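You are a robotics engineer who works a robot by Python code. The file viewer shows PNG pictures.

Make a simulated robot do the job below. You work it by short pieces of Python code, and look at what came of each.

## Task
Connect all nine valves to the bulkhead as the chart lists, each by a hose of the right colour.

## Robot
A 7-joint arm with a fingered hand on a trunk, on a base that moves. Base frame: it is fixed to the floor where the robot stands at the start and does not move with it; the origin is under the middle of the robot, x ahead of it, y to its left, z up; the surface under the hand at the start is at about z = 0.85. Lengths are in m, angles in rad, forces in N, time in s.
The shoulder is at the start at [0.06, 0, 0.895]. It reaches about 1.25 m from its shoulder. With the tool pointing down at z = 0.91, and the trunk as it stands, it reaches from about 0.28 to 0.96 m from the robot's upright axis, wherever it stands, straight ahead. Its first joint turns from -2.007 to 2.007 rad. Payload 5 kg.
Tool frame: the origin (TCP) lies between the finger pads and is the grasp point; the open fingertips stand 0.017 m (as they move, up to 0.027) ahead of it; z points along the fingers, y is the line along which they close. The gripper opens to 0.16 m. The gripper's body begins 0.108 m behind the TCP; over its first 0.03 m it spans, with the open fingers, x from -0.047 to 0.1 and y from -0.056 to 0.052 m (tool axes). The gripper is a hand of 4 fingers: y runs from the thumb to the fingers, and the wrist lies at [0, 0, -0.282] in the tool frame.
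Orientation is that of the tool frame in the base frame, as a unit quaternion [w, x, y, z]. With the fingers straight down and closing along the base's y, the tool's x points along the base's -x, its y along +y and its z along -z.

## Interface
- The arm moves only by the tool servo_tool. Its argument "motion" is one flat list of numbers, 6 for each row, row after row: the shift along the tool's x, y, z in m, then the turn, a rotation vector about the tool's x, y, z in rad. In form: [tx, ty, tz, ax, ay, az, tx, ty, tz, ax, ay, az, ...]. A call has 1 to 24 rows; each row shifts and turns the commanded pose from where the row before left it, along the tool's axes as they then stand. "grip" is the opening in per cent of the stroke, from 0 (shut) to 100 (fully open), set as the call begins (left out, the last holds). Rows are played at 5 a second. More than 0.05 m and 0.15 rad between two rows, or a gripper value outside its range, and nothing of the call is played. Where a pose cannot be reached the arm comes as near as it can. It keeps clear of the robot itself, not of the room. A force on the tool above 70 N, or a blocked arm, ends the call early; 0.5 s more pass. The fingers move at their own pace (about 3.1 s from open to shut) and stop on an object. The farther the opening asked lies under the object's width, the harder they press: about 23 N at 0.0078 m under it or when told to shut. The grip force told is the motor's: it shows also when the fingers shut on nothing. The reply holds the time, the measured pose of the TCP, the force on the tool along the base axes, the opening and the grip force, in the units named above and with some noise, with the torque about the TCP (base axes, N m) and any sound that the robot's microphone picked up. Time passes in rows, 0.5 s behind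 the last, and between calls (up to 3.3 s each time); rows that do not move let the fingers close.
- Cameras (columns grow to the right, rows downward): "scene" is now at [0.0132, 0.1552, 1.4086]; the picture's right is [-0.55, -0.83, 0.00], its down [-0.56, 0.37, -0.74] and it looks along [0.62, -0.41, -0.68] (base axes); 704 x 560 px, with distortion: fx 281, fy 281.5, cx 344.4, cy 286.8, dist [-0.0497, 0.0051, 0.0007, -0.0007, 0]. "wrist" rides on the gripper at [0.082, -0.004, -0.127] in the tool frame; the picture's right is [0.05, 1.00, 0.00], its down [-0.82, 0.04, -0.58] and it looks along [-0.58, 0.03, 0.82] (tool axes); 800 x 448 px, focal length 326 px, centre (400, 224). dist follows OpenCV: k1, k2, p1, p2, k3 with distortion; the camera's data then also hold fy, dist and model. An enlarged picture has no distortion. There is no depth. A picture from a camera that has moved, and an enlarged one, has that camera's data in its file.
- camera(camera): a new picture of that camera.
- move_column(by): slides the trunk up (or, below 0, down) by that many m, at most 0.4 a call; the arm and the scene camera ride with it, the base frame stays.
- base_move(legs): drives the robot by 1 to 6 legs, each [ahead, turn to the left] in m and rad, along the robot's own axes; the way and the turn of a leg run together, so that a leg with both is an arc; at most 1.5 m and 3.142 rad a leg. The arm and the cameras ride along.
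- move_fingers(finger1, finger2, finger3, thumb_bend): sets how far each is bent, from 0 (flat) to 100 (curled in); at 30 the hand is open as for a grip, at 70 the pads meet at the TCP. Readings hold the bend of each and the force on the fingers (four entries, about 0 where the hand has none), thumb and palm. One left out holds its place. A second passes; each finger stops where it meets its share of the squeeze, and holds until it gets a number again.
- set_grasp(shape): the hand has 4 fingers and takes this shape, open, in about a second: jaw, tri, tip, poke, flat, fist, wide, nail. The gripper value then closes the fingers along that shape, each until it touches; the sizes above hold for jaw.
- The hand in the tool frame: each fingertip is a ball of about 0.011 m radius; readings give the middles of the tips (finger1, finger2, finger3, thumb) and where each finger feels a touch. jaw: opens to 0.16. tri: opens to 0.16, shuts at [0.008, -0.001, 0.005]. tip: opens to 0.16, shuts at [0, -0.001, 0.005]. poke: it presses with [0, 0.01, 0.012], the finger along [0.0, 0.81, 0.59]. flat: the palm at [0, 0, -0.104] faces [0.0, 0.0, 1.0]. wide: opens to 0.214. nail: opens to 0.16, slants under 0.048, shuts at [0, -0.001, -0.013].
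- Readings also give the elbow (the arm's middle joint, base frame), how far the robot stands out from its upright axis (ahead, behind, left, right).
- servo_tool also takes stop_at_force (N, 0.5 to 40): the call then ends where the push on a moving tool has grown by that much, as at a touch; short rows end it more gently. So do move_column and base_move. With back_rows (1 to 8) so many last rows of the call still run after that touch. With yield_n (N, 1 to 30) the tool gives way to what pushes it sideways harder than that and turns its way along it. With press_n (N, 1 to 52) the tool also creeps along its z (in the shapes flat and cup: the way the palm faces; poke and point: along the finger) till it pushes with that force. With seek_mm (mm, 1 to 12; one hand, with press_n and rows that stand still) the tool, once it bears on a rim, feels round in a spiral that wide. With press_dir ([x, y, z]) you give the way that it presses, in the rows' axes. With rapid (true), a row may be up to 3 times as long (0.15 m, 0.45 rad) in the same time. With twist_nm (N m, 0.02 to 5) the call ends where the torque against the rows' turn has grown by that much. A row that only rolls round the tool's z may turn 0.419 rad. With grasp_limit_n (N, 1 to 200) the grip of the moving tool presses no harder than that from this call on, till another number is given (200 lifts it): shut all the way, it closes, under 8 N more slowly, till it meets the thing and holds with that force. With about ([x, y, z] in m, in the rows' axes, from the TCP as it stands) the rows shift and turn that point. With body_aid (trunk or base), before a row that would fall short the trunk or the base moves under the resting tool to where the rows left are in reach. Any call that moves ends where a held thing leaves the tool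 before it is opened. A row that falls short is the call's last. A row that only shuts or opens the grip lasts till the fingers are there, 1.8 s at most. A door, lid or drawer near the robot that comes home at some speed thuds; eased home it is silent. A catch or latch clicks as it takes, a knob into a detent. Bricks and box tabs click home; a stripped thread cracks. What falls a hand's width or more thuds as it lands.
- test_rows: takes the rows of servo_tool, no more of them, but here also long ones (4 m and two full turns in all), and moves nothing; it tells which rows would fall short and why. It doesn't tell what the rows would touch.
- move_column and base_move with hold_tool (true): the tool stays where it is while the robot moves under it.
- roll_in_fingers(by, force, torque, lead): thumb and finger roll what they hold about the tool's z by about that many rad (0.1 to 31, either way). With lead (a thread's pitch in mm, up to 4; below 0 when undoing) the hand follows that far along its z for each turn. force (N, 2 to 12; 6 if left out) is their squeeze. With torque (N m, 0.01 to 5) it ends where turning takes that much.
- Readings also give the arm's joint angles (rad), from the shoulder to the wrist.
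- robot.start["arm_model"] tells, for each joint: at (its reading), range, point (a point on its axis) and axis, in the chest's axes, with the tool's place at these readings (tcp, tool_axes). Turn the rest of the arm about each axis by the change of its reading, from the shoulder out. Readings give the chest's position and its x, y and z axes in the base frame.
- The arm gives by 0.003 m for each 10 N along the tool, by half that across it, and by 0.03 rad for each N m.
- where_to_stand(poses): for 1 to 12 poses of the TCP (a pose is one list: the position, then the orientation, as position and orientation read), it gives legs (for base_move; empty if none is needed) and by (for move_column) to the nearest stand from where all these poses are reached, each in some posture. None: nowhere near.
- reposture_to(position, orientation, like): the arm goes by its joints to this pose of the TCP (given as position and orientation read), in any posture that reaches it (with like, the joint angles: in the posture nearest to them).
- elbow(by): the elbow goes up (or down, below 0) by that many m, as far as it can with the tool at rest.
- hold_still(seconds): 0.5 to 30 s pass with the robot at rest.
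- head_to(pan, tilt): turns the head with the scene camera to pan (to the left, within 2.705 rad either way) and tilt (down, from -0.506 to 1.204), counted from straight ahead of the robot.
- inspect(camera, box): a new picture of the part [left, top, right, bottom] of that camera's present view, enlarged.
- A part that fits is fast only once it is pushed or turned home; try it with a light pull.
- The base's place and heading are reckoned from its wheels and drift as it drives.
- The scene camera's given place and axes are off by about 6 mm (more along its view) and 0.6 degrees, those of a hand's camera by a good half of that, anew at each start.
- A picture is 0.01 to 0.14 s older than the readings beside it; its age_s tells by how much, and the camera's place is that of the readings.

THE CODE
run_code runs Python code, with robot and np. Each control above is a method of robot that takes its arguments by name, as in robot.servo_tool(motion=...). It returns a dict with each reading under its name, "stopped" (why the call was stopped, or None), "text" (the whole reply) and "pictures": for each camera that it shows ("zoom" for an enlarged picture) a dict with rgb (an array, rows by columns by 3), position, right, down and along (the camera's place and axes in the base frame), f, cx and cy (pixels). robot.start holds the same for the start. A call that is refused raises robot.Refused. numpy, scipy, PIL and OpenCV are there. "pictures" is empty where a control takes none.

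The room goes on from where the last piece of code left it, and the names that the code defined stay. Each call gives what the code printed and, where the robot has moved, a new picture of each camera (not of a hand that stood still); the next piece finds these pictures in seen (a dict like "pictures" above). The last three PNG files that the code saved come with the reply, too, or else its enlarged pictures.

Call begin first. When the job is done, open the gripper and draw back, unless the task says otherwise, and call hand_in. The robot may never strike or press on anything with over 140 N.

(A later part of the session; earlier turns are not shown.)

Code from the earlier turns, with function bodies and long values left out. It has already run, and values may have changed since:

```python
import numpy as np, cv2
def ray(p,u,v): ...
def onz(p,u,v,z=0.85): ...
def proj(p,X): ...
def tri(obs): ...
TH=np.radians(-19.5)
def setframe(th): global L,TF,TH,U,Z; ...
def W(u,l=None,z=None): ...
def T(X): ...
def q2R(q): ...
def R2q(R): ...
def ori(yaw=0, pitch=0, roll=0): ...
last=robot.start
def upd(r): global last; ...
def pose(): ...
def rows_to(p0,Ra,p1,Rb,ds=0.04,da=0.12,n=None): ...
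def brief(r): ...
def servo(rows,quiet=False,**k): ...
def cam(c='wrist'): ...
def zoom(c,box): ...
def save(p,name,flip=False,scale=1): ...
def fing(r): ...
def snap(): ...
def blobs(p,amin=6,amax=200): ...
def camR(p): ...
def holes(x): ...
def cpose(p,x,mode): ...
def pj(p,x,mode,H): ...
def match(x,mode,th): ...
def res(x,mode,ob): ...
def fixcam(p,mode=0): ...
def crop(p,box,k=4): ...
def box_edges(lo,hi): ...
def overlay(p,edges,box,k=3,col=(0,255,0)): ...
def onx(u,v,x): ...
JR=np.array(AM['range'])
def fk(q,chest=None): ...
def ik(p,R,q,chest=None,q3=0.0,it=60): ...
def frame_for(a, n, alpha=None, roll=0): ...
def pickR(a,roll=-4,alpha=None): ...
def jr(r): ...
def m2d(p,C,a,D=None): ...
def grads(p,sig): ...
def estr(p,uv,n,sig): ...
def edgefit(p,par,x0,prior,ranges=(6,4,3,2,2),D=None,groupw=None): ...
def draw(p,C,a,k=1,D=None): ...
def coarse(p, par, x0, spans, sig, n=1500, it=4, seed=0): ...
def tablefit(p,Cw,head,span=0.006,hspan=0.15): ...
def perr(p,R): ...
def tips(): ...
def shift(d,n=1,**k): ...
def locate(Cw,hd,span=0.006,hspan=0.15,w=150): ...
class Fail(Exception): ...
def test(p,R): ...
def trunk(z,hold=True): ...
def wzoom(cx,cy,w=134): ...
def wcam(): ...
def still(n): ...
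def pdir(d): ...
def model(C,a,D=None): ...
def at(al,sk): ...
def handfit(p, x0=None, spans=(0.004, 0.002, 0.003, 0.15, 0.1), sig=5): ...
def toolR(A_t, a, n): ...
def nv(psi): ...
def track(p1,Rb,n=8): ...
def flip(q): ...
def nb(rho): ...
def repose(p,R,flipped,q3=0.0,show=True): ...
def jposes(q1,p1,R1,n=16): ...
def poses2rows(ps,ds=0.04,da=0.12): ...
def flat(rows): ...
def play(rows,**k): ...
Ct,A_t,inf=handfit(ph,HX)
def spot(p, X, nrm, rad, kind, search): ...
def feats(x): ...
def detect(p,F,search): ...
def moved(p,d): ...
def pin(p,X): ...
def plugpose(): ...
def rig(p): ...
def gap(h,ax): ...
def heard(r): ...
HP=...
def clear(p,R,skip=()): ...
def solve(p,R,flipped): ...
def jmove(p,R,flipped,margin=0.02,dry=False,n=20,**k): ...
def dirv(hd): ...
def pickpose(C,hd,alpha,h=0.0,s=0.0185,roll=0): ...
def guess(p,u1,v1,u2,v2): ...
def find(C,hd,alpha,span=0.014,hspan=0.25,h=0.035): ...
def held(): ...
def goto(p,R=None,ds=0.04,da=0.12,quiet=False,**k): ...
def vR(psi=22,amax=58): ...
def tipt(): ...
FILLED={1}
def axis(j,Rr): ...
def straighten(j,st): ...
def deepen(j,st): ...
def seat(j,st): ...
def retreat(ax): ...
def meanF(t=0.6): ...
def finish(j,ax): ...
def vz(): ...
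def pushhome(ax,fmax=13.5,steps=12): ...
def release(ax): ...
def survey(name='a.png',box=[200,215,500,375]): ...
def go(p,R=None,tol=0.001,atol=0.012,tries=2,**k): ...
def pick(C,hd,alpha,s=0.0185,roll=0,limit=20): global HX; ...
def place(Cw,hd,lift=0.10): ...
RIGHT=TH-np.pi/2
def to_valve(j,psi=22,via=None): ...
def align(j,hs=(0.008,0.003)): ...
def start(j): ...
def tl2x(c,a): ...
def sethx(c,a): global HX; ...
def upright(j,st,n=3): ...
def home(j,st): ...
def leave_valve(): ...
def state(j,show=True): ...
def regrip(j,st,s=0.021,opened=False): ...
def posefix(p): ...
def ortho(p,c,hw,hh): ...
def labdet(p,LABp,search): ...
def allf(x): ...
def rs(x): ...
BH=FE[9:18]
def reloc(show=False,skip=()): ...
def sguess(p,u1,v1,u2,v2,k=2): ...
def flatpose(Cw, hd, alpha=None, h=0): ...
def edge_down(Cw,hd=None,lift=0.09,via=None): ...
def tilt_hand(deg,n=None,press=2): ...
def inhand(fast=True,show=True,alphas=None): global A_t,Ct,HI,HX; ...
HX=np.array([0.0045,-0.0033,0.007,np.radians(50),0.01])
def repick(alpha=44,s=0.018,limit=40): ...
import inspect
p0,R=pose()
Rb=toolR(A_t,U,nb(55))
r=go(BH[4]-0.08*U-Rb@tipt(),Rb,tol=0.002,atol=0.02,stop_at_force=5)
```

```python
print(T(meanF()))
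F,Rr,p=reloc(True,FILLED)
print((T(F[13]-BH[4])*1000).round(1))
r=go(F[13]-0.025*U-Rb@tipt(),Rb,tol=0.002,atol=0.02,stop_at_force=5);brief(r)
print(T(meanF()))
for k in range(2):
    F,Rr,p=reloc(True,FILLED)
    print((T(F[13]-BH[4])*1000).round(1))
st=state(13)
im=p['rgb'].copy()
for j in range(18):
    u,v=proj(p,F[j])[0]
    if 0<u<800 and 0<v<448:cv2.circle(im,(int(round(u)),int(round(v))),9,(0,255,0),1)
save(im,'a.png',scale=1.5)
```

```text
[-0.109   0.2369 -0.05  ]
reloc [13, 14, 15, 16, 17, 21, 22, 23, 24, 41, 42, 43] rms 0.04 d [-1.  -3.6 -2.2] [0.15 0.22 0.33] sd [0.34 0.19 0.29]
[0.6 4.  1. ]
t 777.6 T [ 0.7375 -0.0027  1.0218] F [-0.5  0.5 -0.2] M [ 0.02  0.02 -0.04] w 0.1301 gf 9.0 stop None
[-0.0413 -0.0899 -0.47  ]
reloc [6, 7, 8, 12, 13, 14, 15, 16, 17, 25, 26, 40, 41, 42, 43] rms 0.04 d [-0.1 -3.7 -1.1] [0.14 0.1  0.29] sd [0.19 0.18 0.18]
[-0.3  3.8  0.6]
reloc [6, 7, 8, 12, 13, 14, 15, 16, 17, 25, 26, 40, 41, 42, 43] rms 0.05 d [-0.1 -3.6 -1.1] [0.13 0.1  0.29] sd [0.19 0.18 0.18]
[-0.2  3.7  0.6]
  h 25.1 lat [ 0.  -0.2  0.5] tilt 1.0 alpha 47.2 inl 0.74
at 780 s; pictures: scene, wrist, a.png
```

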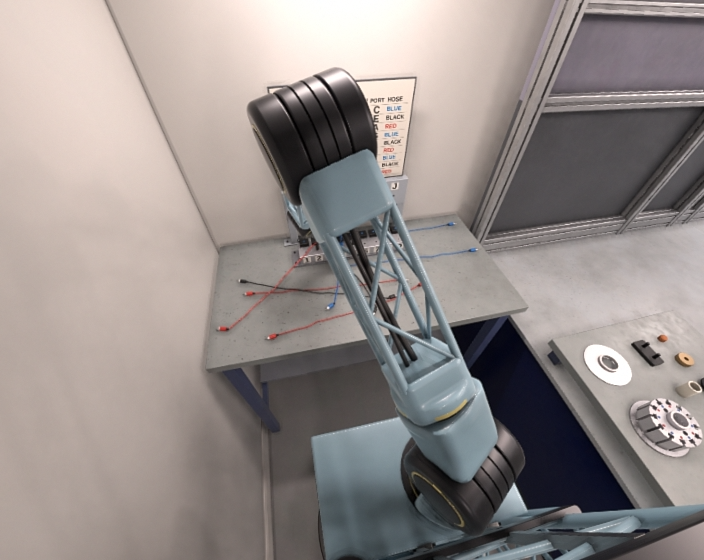

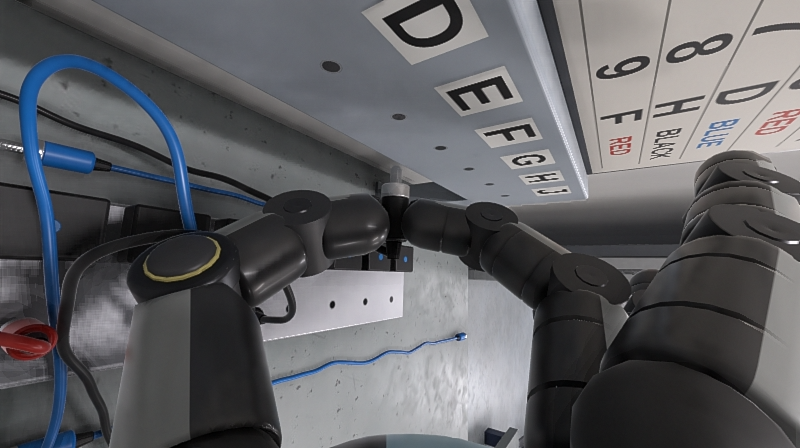

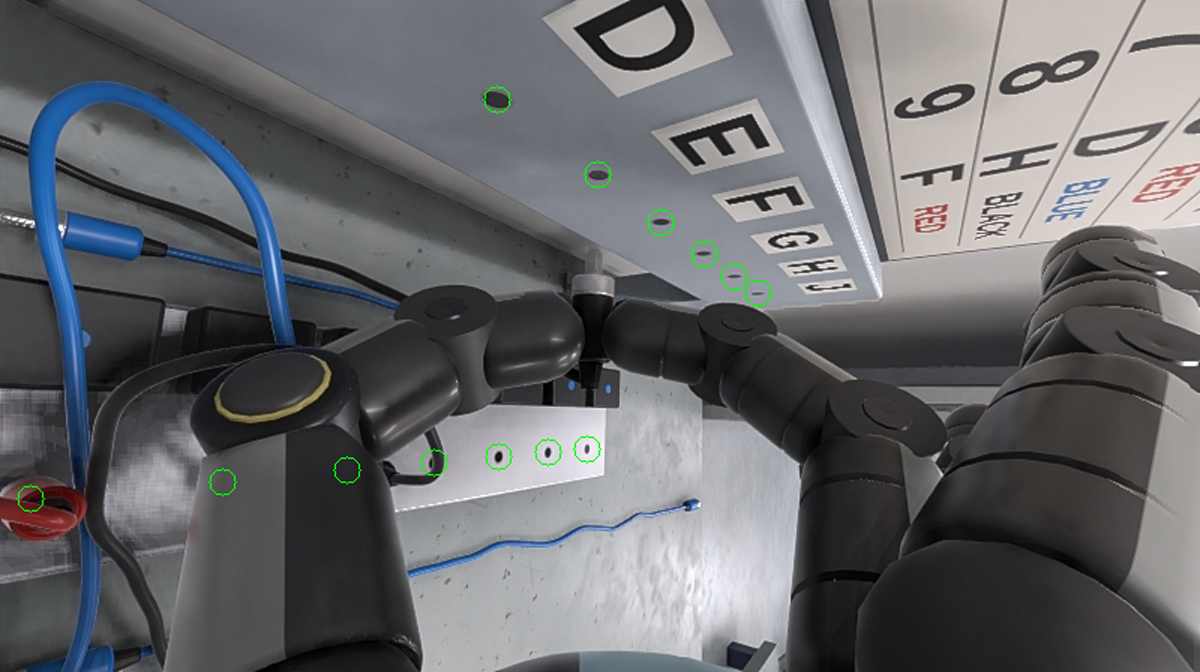

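```python
P=T(HP[:,:3]@Rb.T+(BH[4]+0.009*U-Rb@tipt()))
for i in range(len(HP)):print(i,HP[i].round(3),P[i].round(3))
st=start(13)
print(T(meanF()),last['finger forces'])
```

```text
0 [ 0.     0.02  -0.013  0.012] [ 0.763 -0.009  1.044]
1 [ 0.    -0.022 -0.013  0.013] [0.763 0.015 1.009]
2 [ 0.     0.046 -0.02   0.015] [ 0.758 -0.02   1.068]
3 [ 0.    -0.05  -0.018  0.016] [0.76  0.034 0.988]
4 [ 0.    -0.068 -0.055  0.016] [0.734 0.066 0.989]
5 [ 0.     0.058 -0.055  0.014] [ 0.733 -0.006  1.092]
6 [ 0.03   0.125 -0.015  0.011] [ 0.782 -0.052  1.143]
7 [-0.03   0.125 -0.015  0.011] [ 0.739 -0.085  1.119]
8 [ 0.03   0.09  -0.06   0.013] [ 0.752 -0.005  1.132]
9 [-0.03   0.09  -0.06   0.013] [ 0.708 -0.038  1.109]
10 [ 0.082 -0.004 -0.127  0.022] [0.744 0.118 1.104]
11 [-0.07  0.   -0.16  0.02] [0.611 0.05  1.06 ]
12 [ 0.    0.   -0.14  0.06] [0.675 0.078 1.08 ]
13 [ 0.    0.   -0.21  0.05] [0.627 0.12  1.109]
14 [ 0.     0.    -0.282  0.065] [0.578 0.163 1.138]
  h 25.1 lat [ 0.  -0.2  0.5] tilt 1.0 alpha 47.2 inl 0.74
  h 8.2 lat [0.  0.1 0.1] tilt 0.9 alpha 47.1 inl 0.72
  h 3.7 lat [ 0.  -0.7 -0. ] tilt 0.3 alpha 46.5 inl 0.72
  h -1.7 lat [-0.   0.2 -0.4] tilt 0.8 alpha 45.4 inl 0.71
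  h -1.8 lat [0.  0.1 0. ] tilt 1.1 alpha 45.6 inl 0.68
   F [-3.5  1.1 -0.4] slip -0.0
  h -2.4 lat [0.  0.2 0.1] tilt 2.2 alpha 47.8 inl 0.69
   F [-4.   0.7  0. ] slip 0.3
  h -3.3 lat [-0.  -0.1 -0.2] tilt 1.3 alpha 44.9 inl 0.67
   F [-4.7 -1.   0.8] slip 1.1
[-5.3807 -0.3281 -0.14  ] [0.0, 9.9, 0.0, 0.0, 9.9, 0.1]
at 791 s; pictures: scene, wrist, a.png
```

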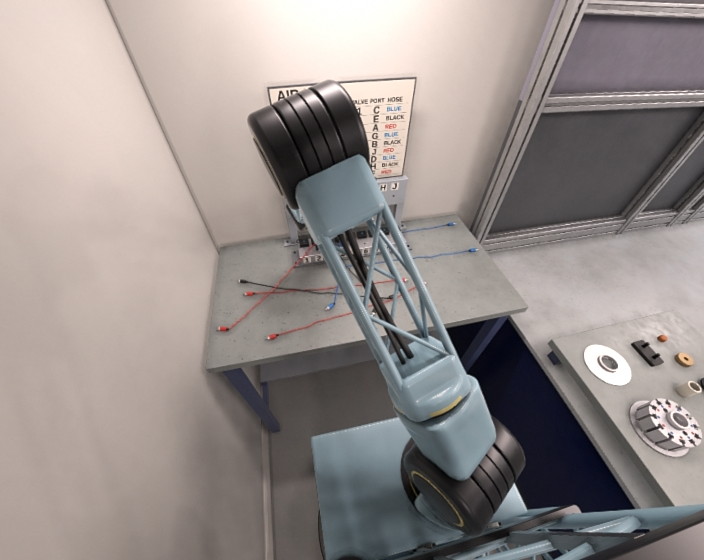

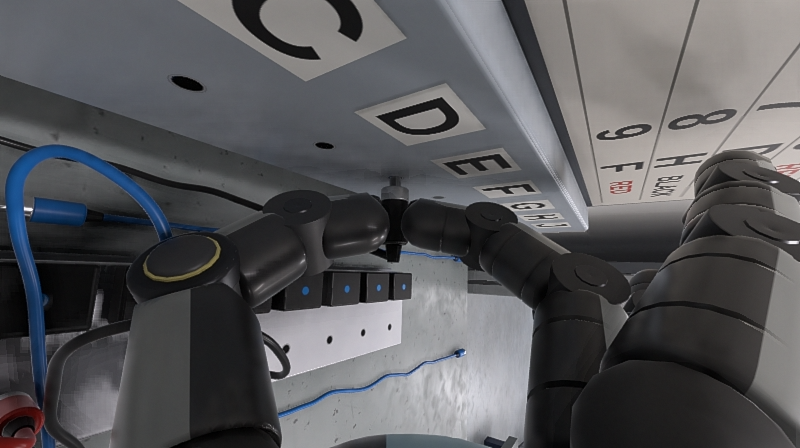

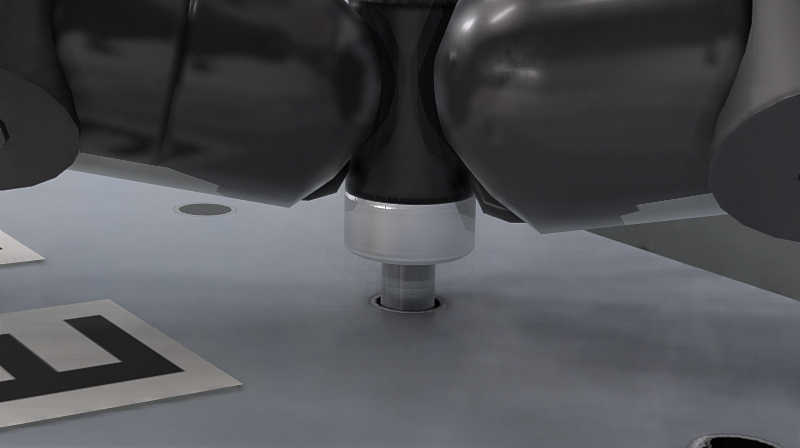

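```python
f=-np.array(last['ft_force'])@st['ax']
shift(-0.0004*max(f-2.5,0)*st['ax'],1,quiet=True)
r=servo(still(3),grip=11,quiet=True);brief(r);fing(r)
inhand(False);st=state(13)
save(wzoom(397,205,200),'a.png',True)
```

```text
t 792.4 T [ 0.7677 -0.0025  1.0231] F [-0.4  0.2  0.9] M [ 0.    0.   -0.01] w 0.0186 gf 0.1 stop None
[2.0, 71.0, 2.0, 56.0] [[0.0296, 0.1246, -0.0148], [0.0002, 0.0195, -0.0115], [-0.0305, 0.1249, -0.015], [-0.0002, -0.0221, -0.014]] 0.0186 [0.1, 0.0, 0.0, 0.0, 0.0, 0.1] 0.1
hand [ 1.05 -2.5   8.24] [45.  -1.5] 0.76
  h -3.2 lat [-0.  -0.  -0.1] tilt 1.5 alpha 45.0 inl 0.76
at 793 s; pictures: scene, wrist, a.png
```

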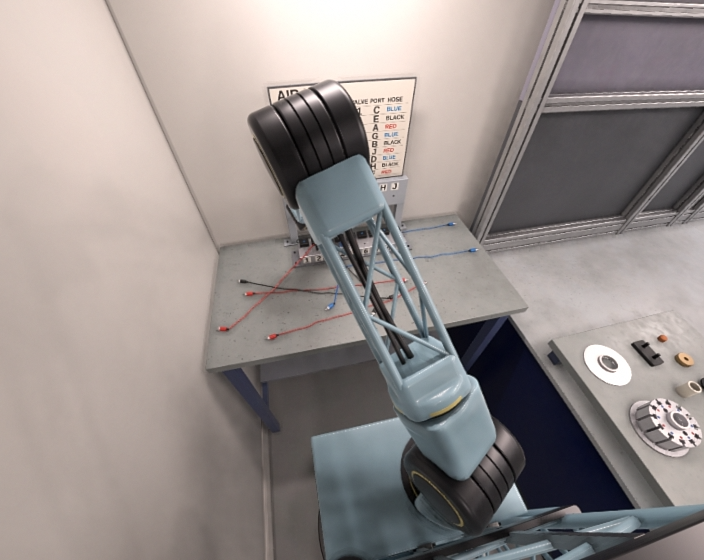

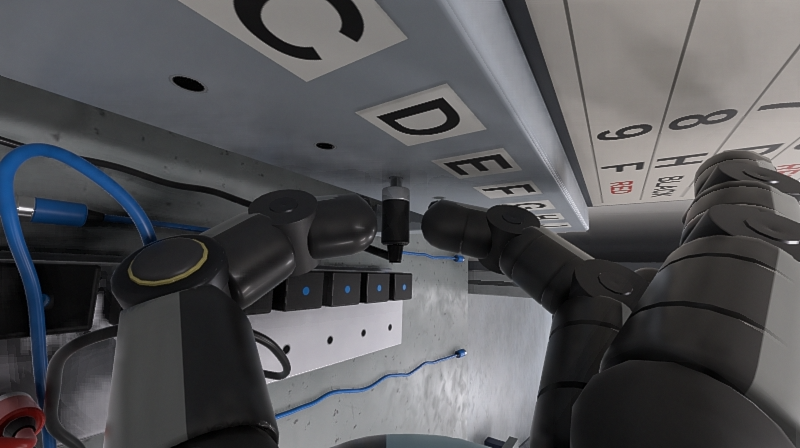

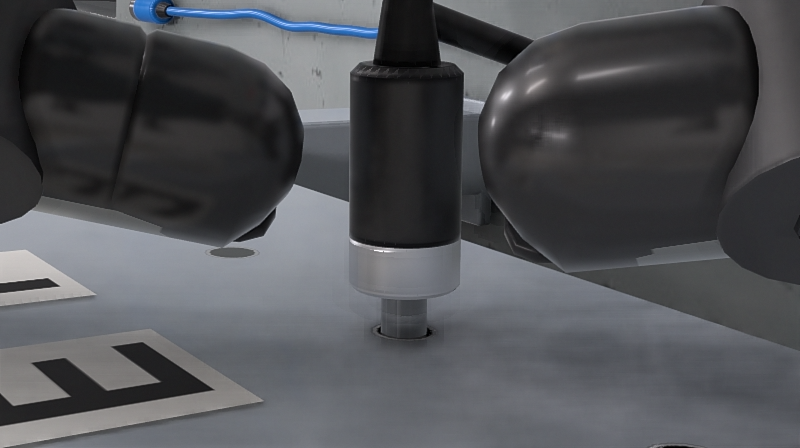

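```python
st=regrip(13,st,opened=True)
home(13,st)
```

```text
h -3.3 lat [-0.  -0.  -0.1] tilt 1.6 alpha 44.9 inl 0.78
  h -3.2 lat [-0.  -0.  -0.1] tilt 2.0 alpha 44.4 inl 0.71
   [0.0, 20.6, 0.0, 0.1, 21.0, 0.0] [None, [-0.0006, 0.0056, -0.0132], None, [0.0014, -0.007, -0.013]] [-3.  -0.2  0.7]
  h -3.1 lat [-0.  -0.1 -0.2] tilt 3.3 alpha 43.3 inl 0.65
  h -3.1 lat [-0.  -0.1 -0.2] tilt 2.5 alpha 43.9 inl 0.67
   F [-3.8 -0.4  1.3] []
   push [-7.7 -0.5  2.3] [];   push [-10.   -0.9   0.1] [];   push [-8.6 -0.9  0.2] ['heard: snap'];   push [-15.8  -0.5  -0.4] [];
  h -8.9 lat [ 0.  -0.1 -0.1] tilt 2.7 alpha 43.4 inl 0.66
t 817.1 T [0.7072 0.0498 1.0557] F [0.3 0.5 0. ] M [ 0.01 -0.02 -0.01] w 0.0183 gf 0.1 stop None
[]
at 817 s; pictures: scene, wrist, a.png
```

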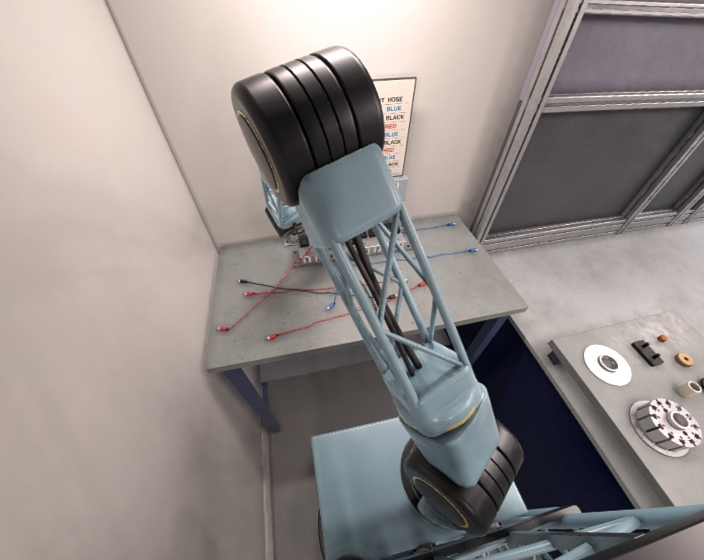

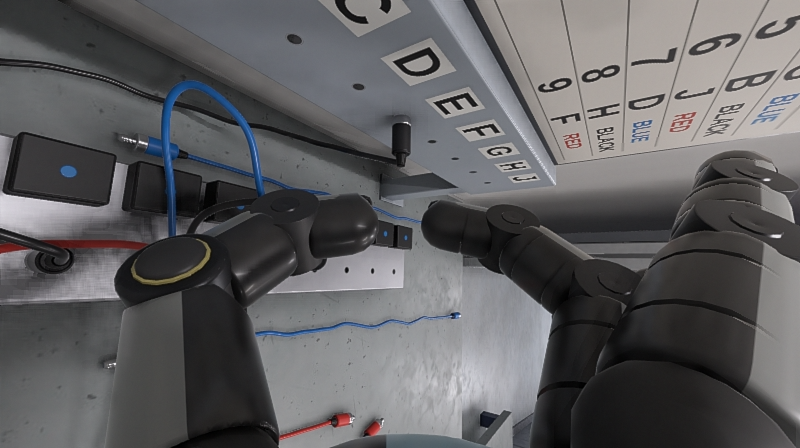

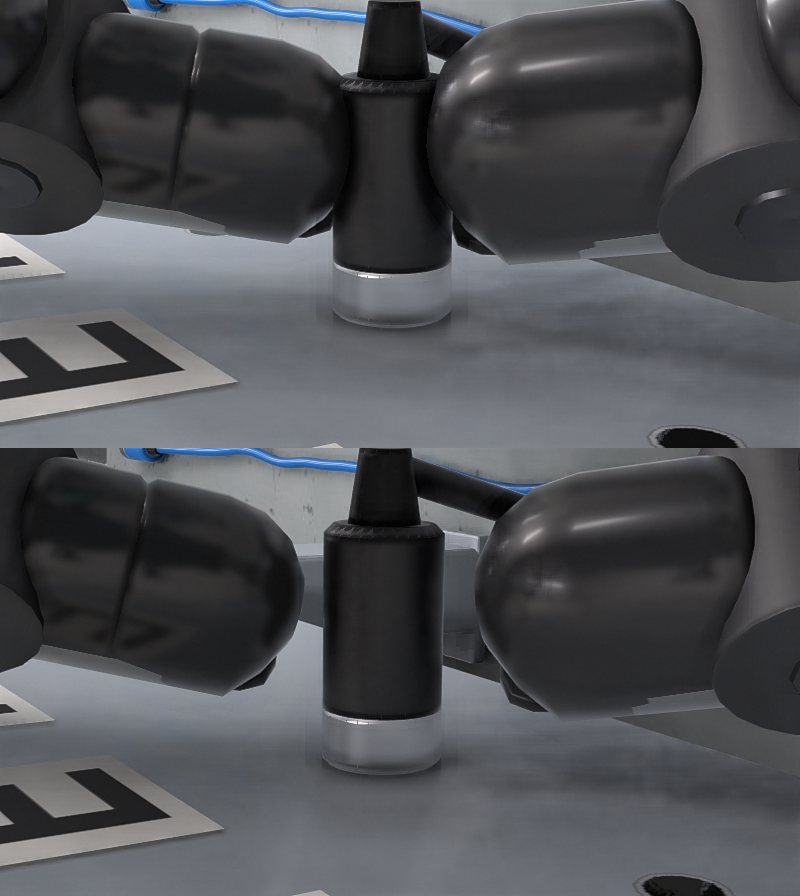

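```python
def leave_bulk():
    p=T(pose()[0]);go(W(0.60,p[1],1.13),tol=0.005,atol=0.04,stop_at_force=6);servo(still(1),grip=16,quiet=True)
leave_bulk()
jmove(*pickpose(W(0.45,-0.42,0.8565),RIGHT,46,0.17),False,dry=True)
r=jmove(*pickpose(W(0.45,-0.42,0.8565),RIGHT,46,0.17),False,margin=0.04);jr(r)
sv=survey('a.png')
p=zoom('scene',[270,180,430,280]);save(p,'b.png',scale=2)
```

```text
[ 0.39  0.39  0.    2.02 -1.16  0.78 -2.64] (0.0459, 'chart', 7) 40
[0.598 0.05  1.13 ]
[0.681 0.057 1.122]
[0.689 0.034 1.069]
[ 0.634 -0.058  1.003]
[ 0.542 -0.22   0.975]
[ 0.448 -0.411  1.024]
  q [ 0.23  0.39 -0.18  2.03 -1.11  0.72 -2.66] []
at 833 s; pictures: scene, wrist, a.png, b.png
```

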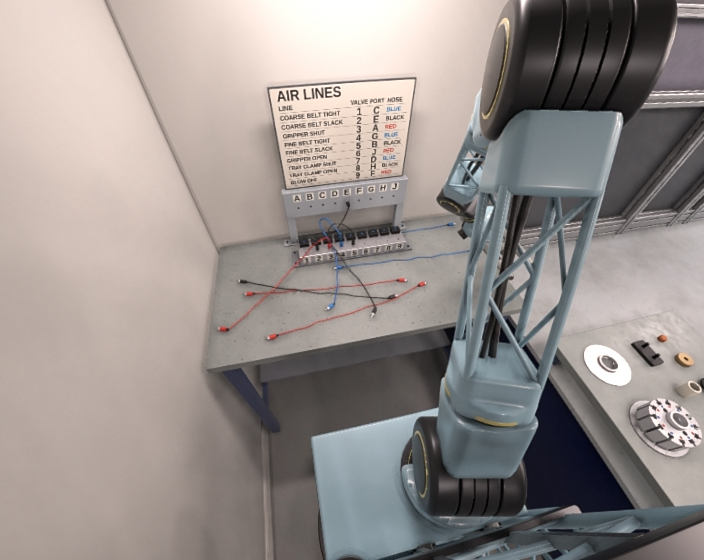

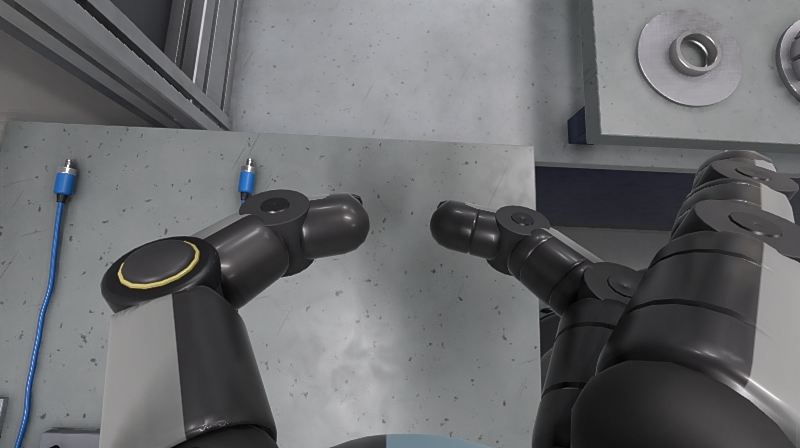

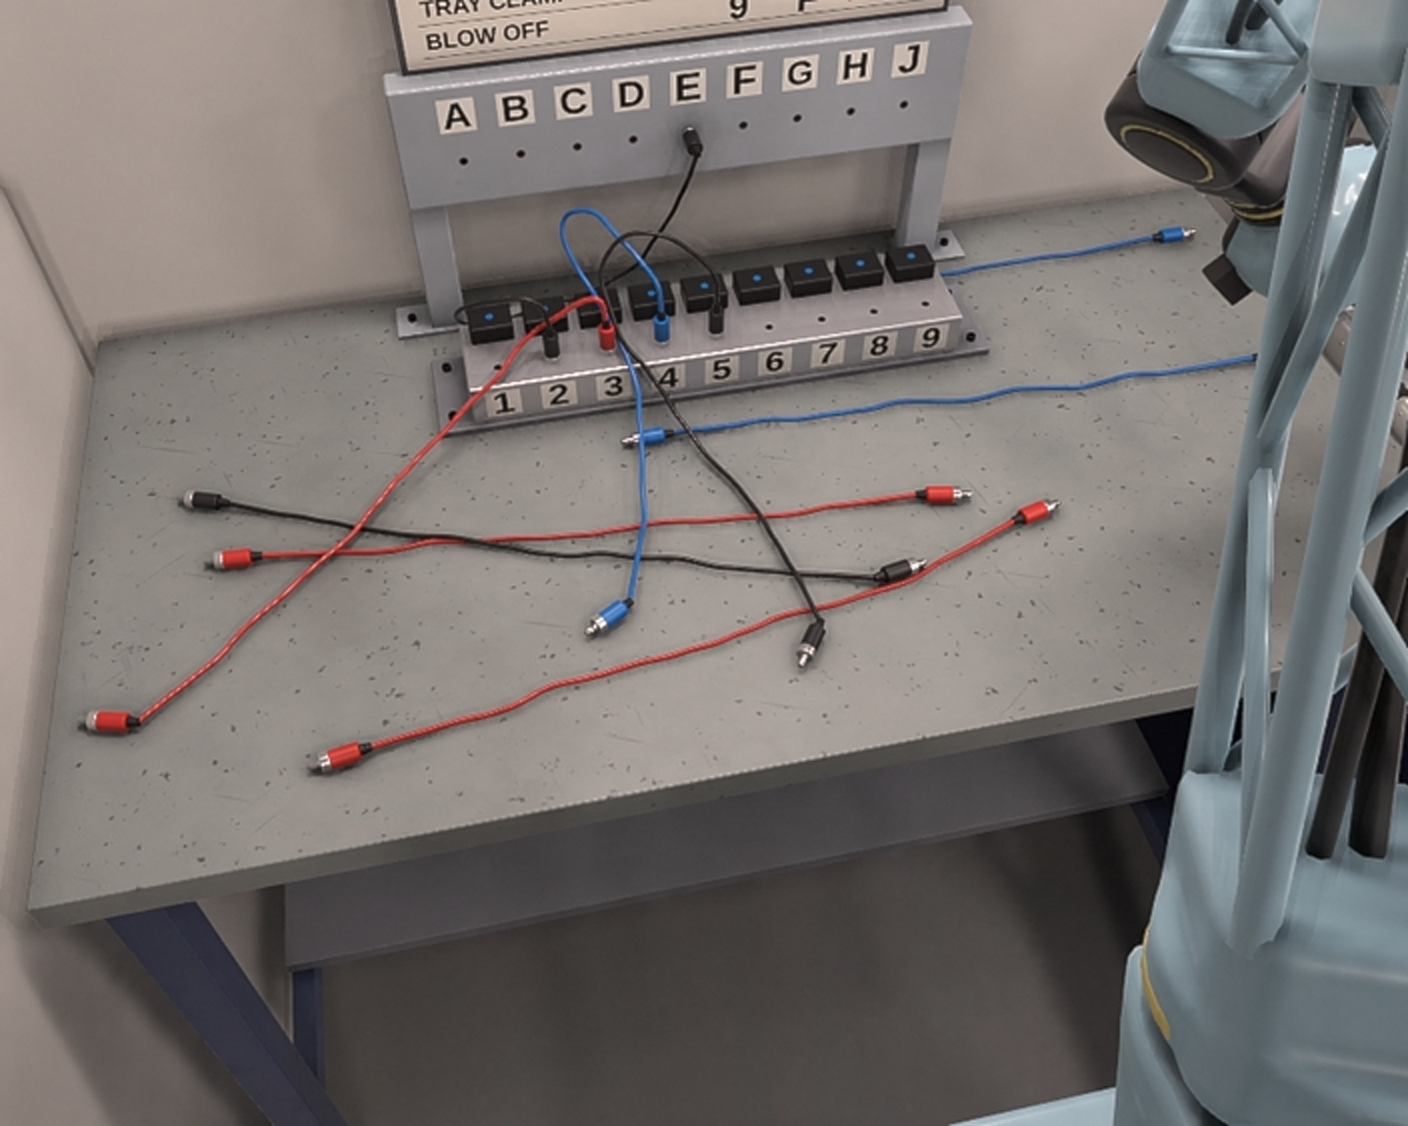

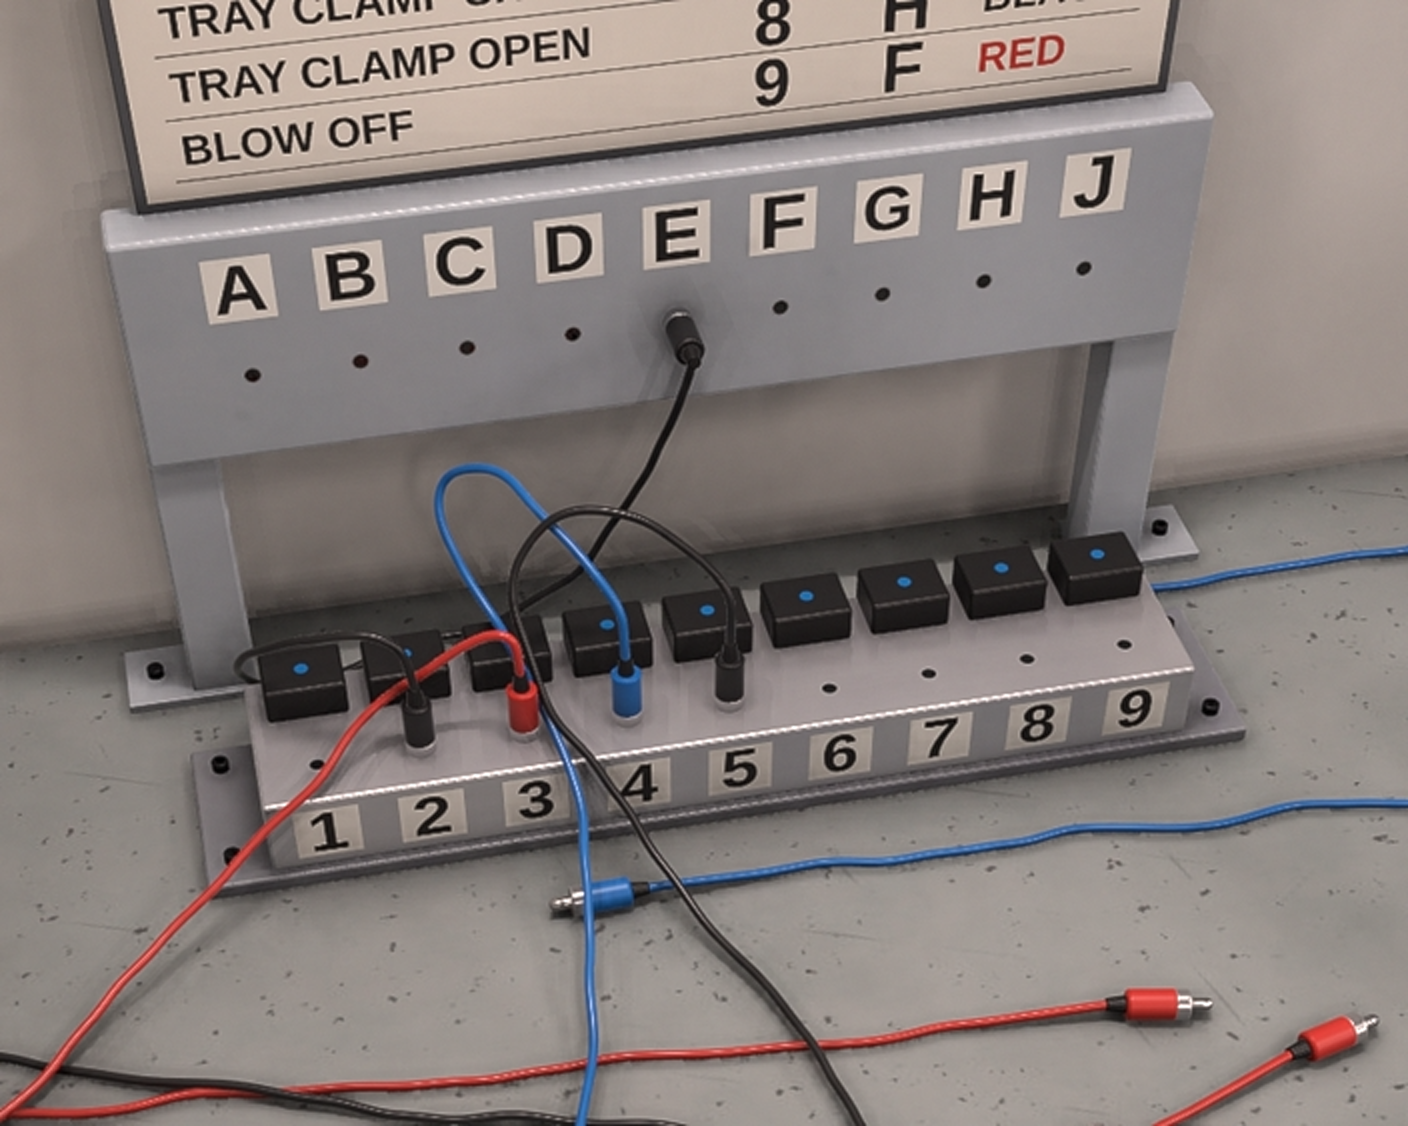

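```python
C,hd=sguess(sv,90,720,133,721)
for al in (76,-76):
    p,R=pickpose(C,hd,al,0.0,0.016)
    print(al,clear(p,R,skip=('table',)))
    try:
        q=solve(p,R,False);print(q.round(2),flip(q).round(2))
    except Fail as e:print(e)
print(JR.T)
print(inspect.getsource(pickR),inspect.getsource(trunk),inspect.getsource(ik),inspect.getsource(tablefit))
```

```text
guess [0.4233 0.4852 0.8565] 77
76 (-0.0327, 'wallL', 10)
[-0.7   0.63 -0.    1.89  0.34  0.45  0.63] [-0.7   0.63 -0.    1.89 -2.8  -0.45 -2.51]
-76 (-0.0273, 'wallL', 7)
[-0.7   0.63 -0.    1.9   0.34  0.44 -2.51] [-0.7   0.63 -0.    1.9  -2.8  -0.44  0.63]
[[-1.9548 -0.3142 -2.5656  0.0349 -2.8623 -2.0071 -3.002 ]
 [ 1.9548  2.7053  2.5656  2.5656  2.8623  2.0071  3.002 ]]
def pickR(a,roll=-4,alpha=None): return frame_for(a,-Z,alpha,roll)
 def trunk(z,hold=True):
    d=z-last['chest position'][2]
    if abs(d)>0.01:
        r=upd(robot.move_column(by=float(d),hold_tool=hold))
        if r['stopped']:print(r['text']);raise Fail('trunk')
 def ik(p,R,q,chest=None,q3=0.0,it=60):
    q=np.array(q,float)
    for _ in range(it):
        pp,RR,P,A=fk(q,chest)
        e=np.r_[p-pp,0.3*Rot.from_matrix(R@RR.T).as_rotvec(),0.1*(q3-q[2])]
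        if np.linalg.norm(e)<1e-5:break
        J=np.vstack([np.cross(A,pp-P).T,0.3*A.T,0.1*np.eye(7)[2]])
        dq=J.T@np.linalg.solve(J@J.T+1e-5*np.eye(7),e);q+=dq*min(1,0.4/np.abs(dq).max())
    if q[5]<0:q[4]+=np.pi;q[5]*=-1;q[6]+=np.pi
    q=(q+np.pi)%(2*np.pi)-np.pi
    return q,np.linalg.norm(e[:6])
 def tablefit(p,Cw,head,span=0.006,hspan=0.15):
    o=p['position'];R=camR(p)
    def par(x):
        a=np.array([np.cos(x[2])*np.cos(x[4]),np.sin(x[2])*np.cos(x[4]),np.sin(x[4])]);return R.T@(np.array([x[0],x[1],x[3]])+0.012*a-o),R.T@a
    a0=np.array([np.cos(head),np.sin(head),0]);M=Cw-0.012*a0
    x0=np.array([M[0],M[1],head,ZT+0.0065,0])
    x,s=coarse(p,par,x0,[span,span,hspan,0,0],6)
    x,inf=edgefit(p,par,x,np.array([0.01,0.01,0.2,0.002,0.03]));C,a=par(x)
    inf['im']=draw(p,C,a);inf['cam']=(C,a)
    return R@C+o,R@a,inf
at 833 s; pictures: none, as the robot has not moved
```

```python
for uv in ((143,716),(175,693),(210,668),(250,625)):print(T(onz(sv,uv[0]/2,uv[1]/2,0.852)))
hd=TH+np.radians(130);Ch=W(0.47,0.41,0.8565)
p,R=pickpose(Ch,hd,-80,0.10,0.0);print(clear(p,R),solve(p,R,False).round(2))
p0,R0=pose()
go(p0+0.06*Z,R0,tol=0.005,atol=0.04)
jmove(p,R,False,dry=True)
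```

```text
[0.4307 0.4458 0.852 ]
[0.4457 0.4254 0.852 ]
[0.4624 0.4023 0.852 ]
[0.4953 0.3753 0.852 ]
(0.0472, 'wallL', 4) [-0.58  0.57 -0.    1.7   0.22  0.9   2.88]
[-0.58  0.57 -0.    1.7   0.22  0.9   2.88] (0.0472, 'wallL', 4) 60
[ 0.448 -0.41   1.085]
[ 0.52  -0.272  1.046]
[ 0.562 -0.112  1.01 ]
[0.569 0.061 0.981]
[0.537 0.239 0.96 ]
[0.467 0.41  0.951]
at 834 s; pictures: scene, wrist
```

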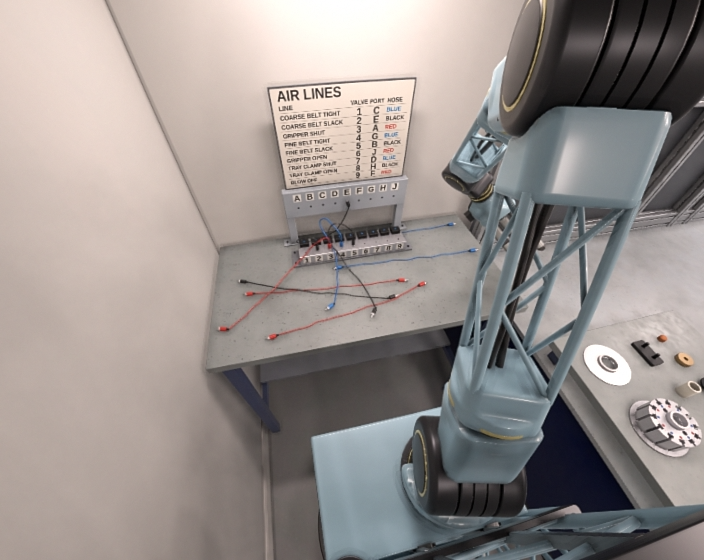

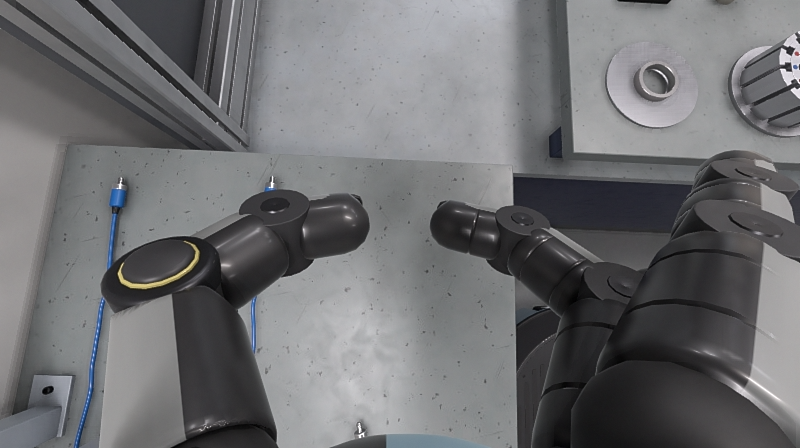

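```python
hd=TH+np.radians(135);Ch=W(0.463,0.40,0.8565)
p,R=pickpose(Ch,hd,-80,0.20,0.0)
r=jmove(p,R,False,margin=0.04);jr(r)
r=go(*pickpose(Ch,hd,-80,0.05,0.0),tol=0.002,atol=0.02,stop_at_force=5);jr(r)
pw=rig(cam());save(pw,'a.png',scale=1.5)
```

```text
q [-0.95  0.51 -0.53  1.64  0.45  1.16  2.62] []
  q [-0.9   0.67 -0.46  1.74  0.58  0.92  2.49] []
at 855 s; pictures: scene, wrist, a.png
```

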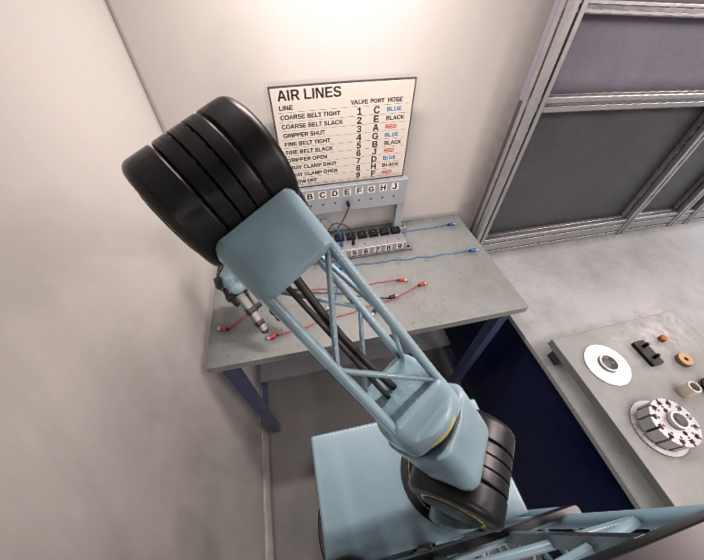

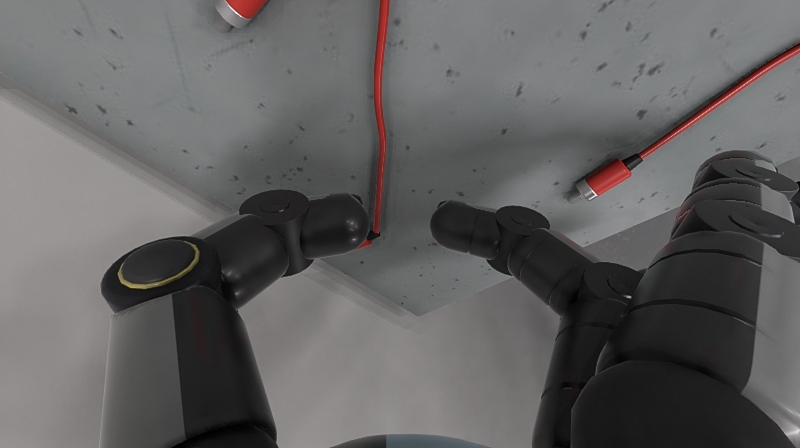

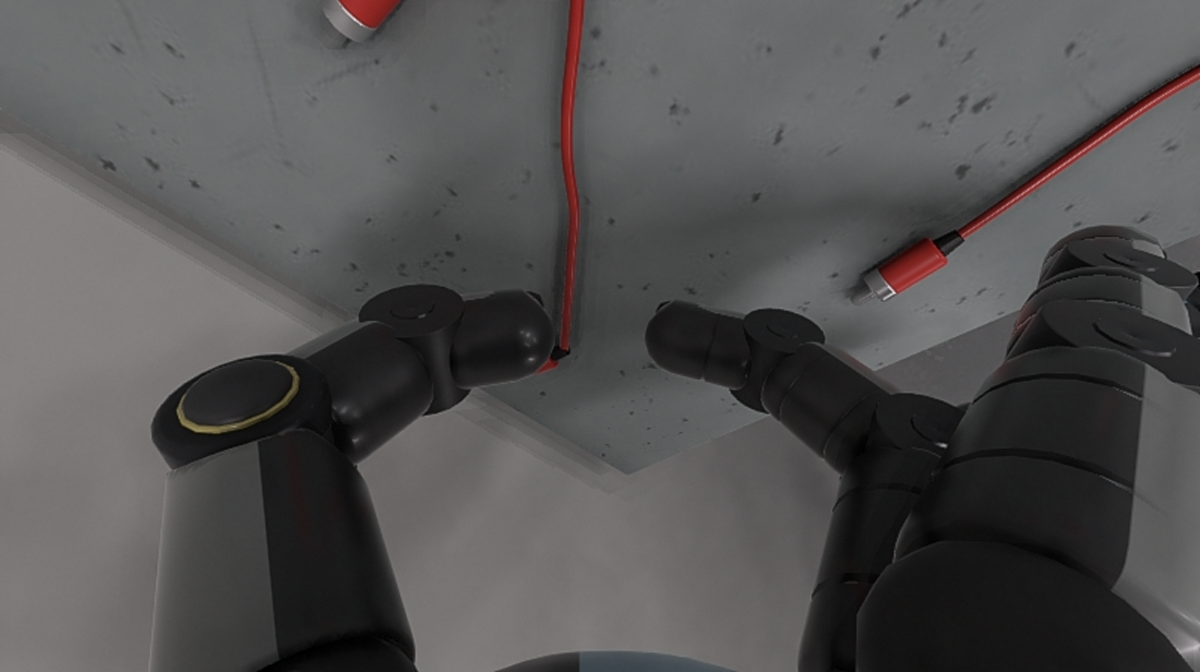

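```python
print('elbow',T(np.array(last['elbow'])) if 'elbow' in last else [k for k in last])
for uv in ((384,5),(378,80),(382,140),(377,228)):print('hose',T(onz(pw,*uv,0.852)))
for uv in ((572,198),(586,190),(620,170),(640,158),(700,115),(232,15)):print('plug',T(onz(pw,*uv,0.8565)))
for uv in ((200,210),(418,315),(60,115)):print('edge',T(onz(pw,*uv,0.85)))
for c in (W(0.463,0.40,0.8565),W(0.48,0.385,0.8565)):
    p,R=pickpose(c,hd,-80,0.0,0.0);print(T(HP[:8,:3]@R.T+p).round(3))
```

```text
elbow [0.147  0.2555 1.4635]
hose [0.5169 0.359  0.852 ]
hose [0.4966 0.3827 0.852 ]
hose [0.4716 0.4043 0.852 ]
hose [0.423  0.4567 0.852 ]
plug [0.3646 0.3418 0.8565]
plug [0.3653 0.3329 0.8565]
plug [0.3675 0.3128 0.8565]
plug [0.3689 0.3019 0.8565]
plug [0.377  0.2723 0.8565]
plug [0.5572 0.4078 0.8565]
edge [0.5152 0.5376 0.85  ]
edge [0.3057 0.5162 0.85  ]
edge [0.5974 0.5246 0.85  ]
[[0.447 0.384 0.863]
 [0.477 0.414 0.863]
 [0.43  0.365 0.87 ]
 [0.498 0.433 0.868]
 [0.515 0.442 0.905]
 [0.426 0.352 0.905]
 [0.394 0.289 0.86 ]
 [0.353 0.331 0.871]]
[[0.464 0.369 0.863]
 [0.494 0.399 0.863]
 [0.447 0.35  0.87 ]
 [0.515 0.418 0.868]
 [0.532 0.427 0.905]
 [0.443 0.337 0.905]
 [0.411 0.274 0.86 ]
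 [0.37  0.316 0.871]]
at 855 s; pictures: none, as the robot has not moved
```

```python
Ch=W(0.4945,0.3845,0.8565);hd=TH+np.radians(137)
go(*pickpose(Ch,hd,-87,0.03,0.0),tol=0.002,stop_at_force=5)
goto(*pickpose(Ch,hd,-87,0.007,0.0),quiet=True,ds=0.006,stop_at_force=4)
r=shift(-0.015*Z,10,stop_at_force=3,quiet=True);print(tips()[:,2],r['finger forces'],r['stopped'])
save(wzoom(397,205,260),'a.png')
r=servo(still(6),grip=0,grasp_limit_n=5,press_n=3,press_dir=pdir(-Z),quiet=True);fing(r)
r=shift(0.015*Z,5,quiet=True);fing(r)
save(wzoom(397,205,260),'b.png')
```

```text
[0.8637 0.8609 0.8656 0.8627] [0.0, 0.6, 0.0, 0.0, 0.2, 0.0] stopped in row 8: the force on the tool changed by as much as was asked; the commanded pose now lies on the row's line, as far along as the tool got
[7.0, 75.0, 10.0, 85.0] [[0.0304, 0.1183, -0.0092], [-0.0002, 0.0066, -0.0099], [-0.0302, 0.1158, -0.0067], [0.0004, -0.0126, -0.0132]] 0.0001 [2.7, 0.0, 1.7, 0.0, 0.3, 0.0] 5.3
[22.0, 75.0, 22.0, 84.0] [[0.0304, 0.1007, 0.0017], [-0.0002, 0.0066, -0.0099], [-0.0304, 0.1002, 0.0024], [0.0004, -0.0126, -0.0132]] 0.0001 [0.1, 0.0, 0.1, 0.0, 0.1, 0.0] 4.7
at 865 s; pictures: scene, wrist, a.png, b.png
```

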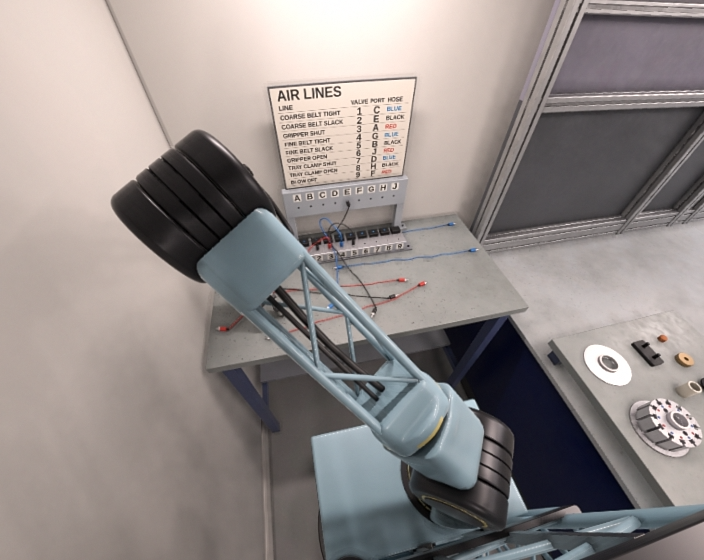

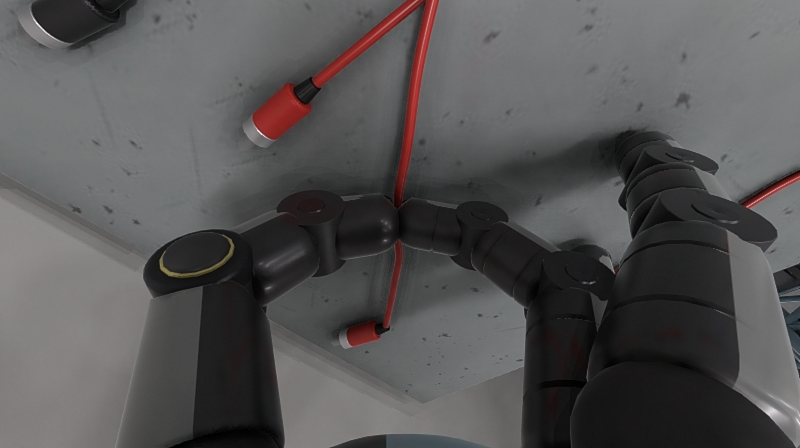

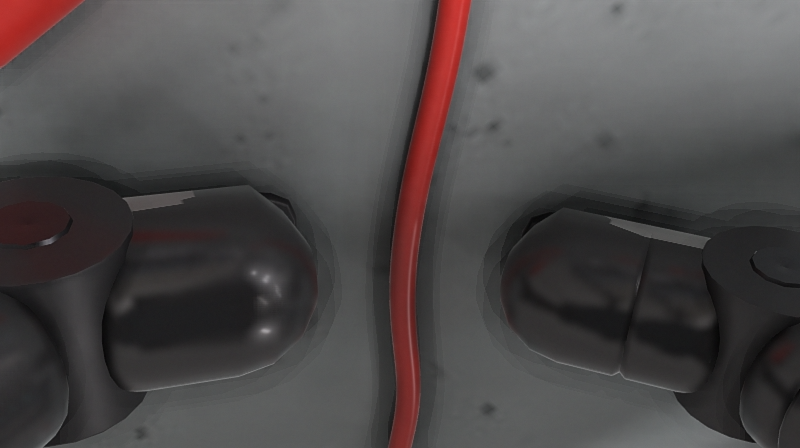

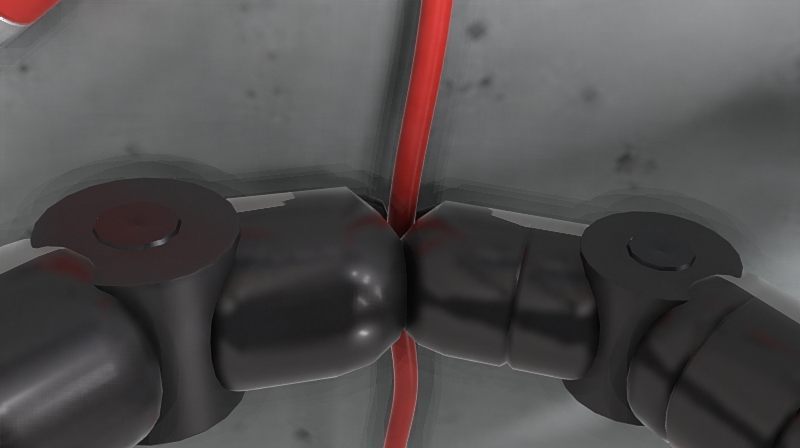

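```python
r=upd(robot.move_fingers(finger1=0,finger3=0));fing(r)
r=shift(0.02*Z,5,quiet=True);fing(r);brief(r)
save(wzoom(397,205,260),'b.png')
```

```text
[12.0, 75.0, 12.0, 84.0] [[0.0301, 0.1131, -0.0054], [-0.0002, 0.0066, -0.0099], [-0.0299, 0.1129, -0.0056], [0.0004, -0.0126, -0.0132]] 0.1141 [0.0, 0.1, 0.0, 0.0, 0.0, 0.0] 0.1
[1.0, 75.0, 2.0, 84.0] [[0.0301, 0.1242, -0.0143], [-0.0002, 0.0066, -0.0099], [-0.0301, 0.1229, -0.013], [0.0004, -0.0126, -0.0132]] 0.1241 [0.1, 0.0, 0.1, 0.0, 0.1, 0.1] 0.0
t 867.4 T [0.4927 0.3855 0.8827] F [-0.6  0.4 -0.2] M [0.04 0.01 0.01] w 0.1241 gf 0.0 stop None
at 868 s; pictures: scene, wrist, b.png
```

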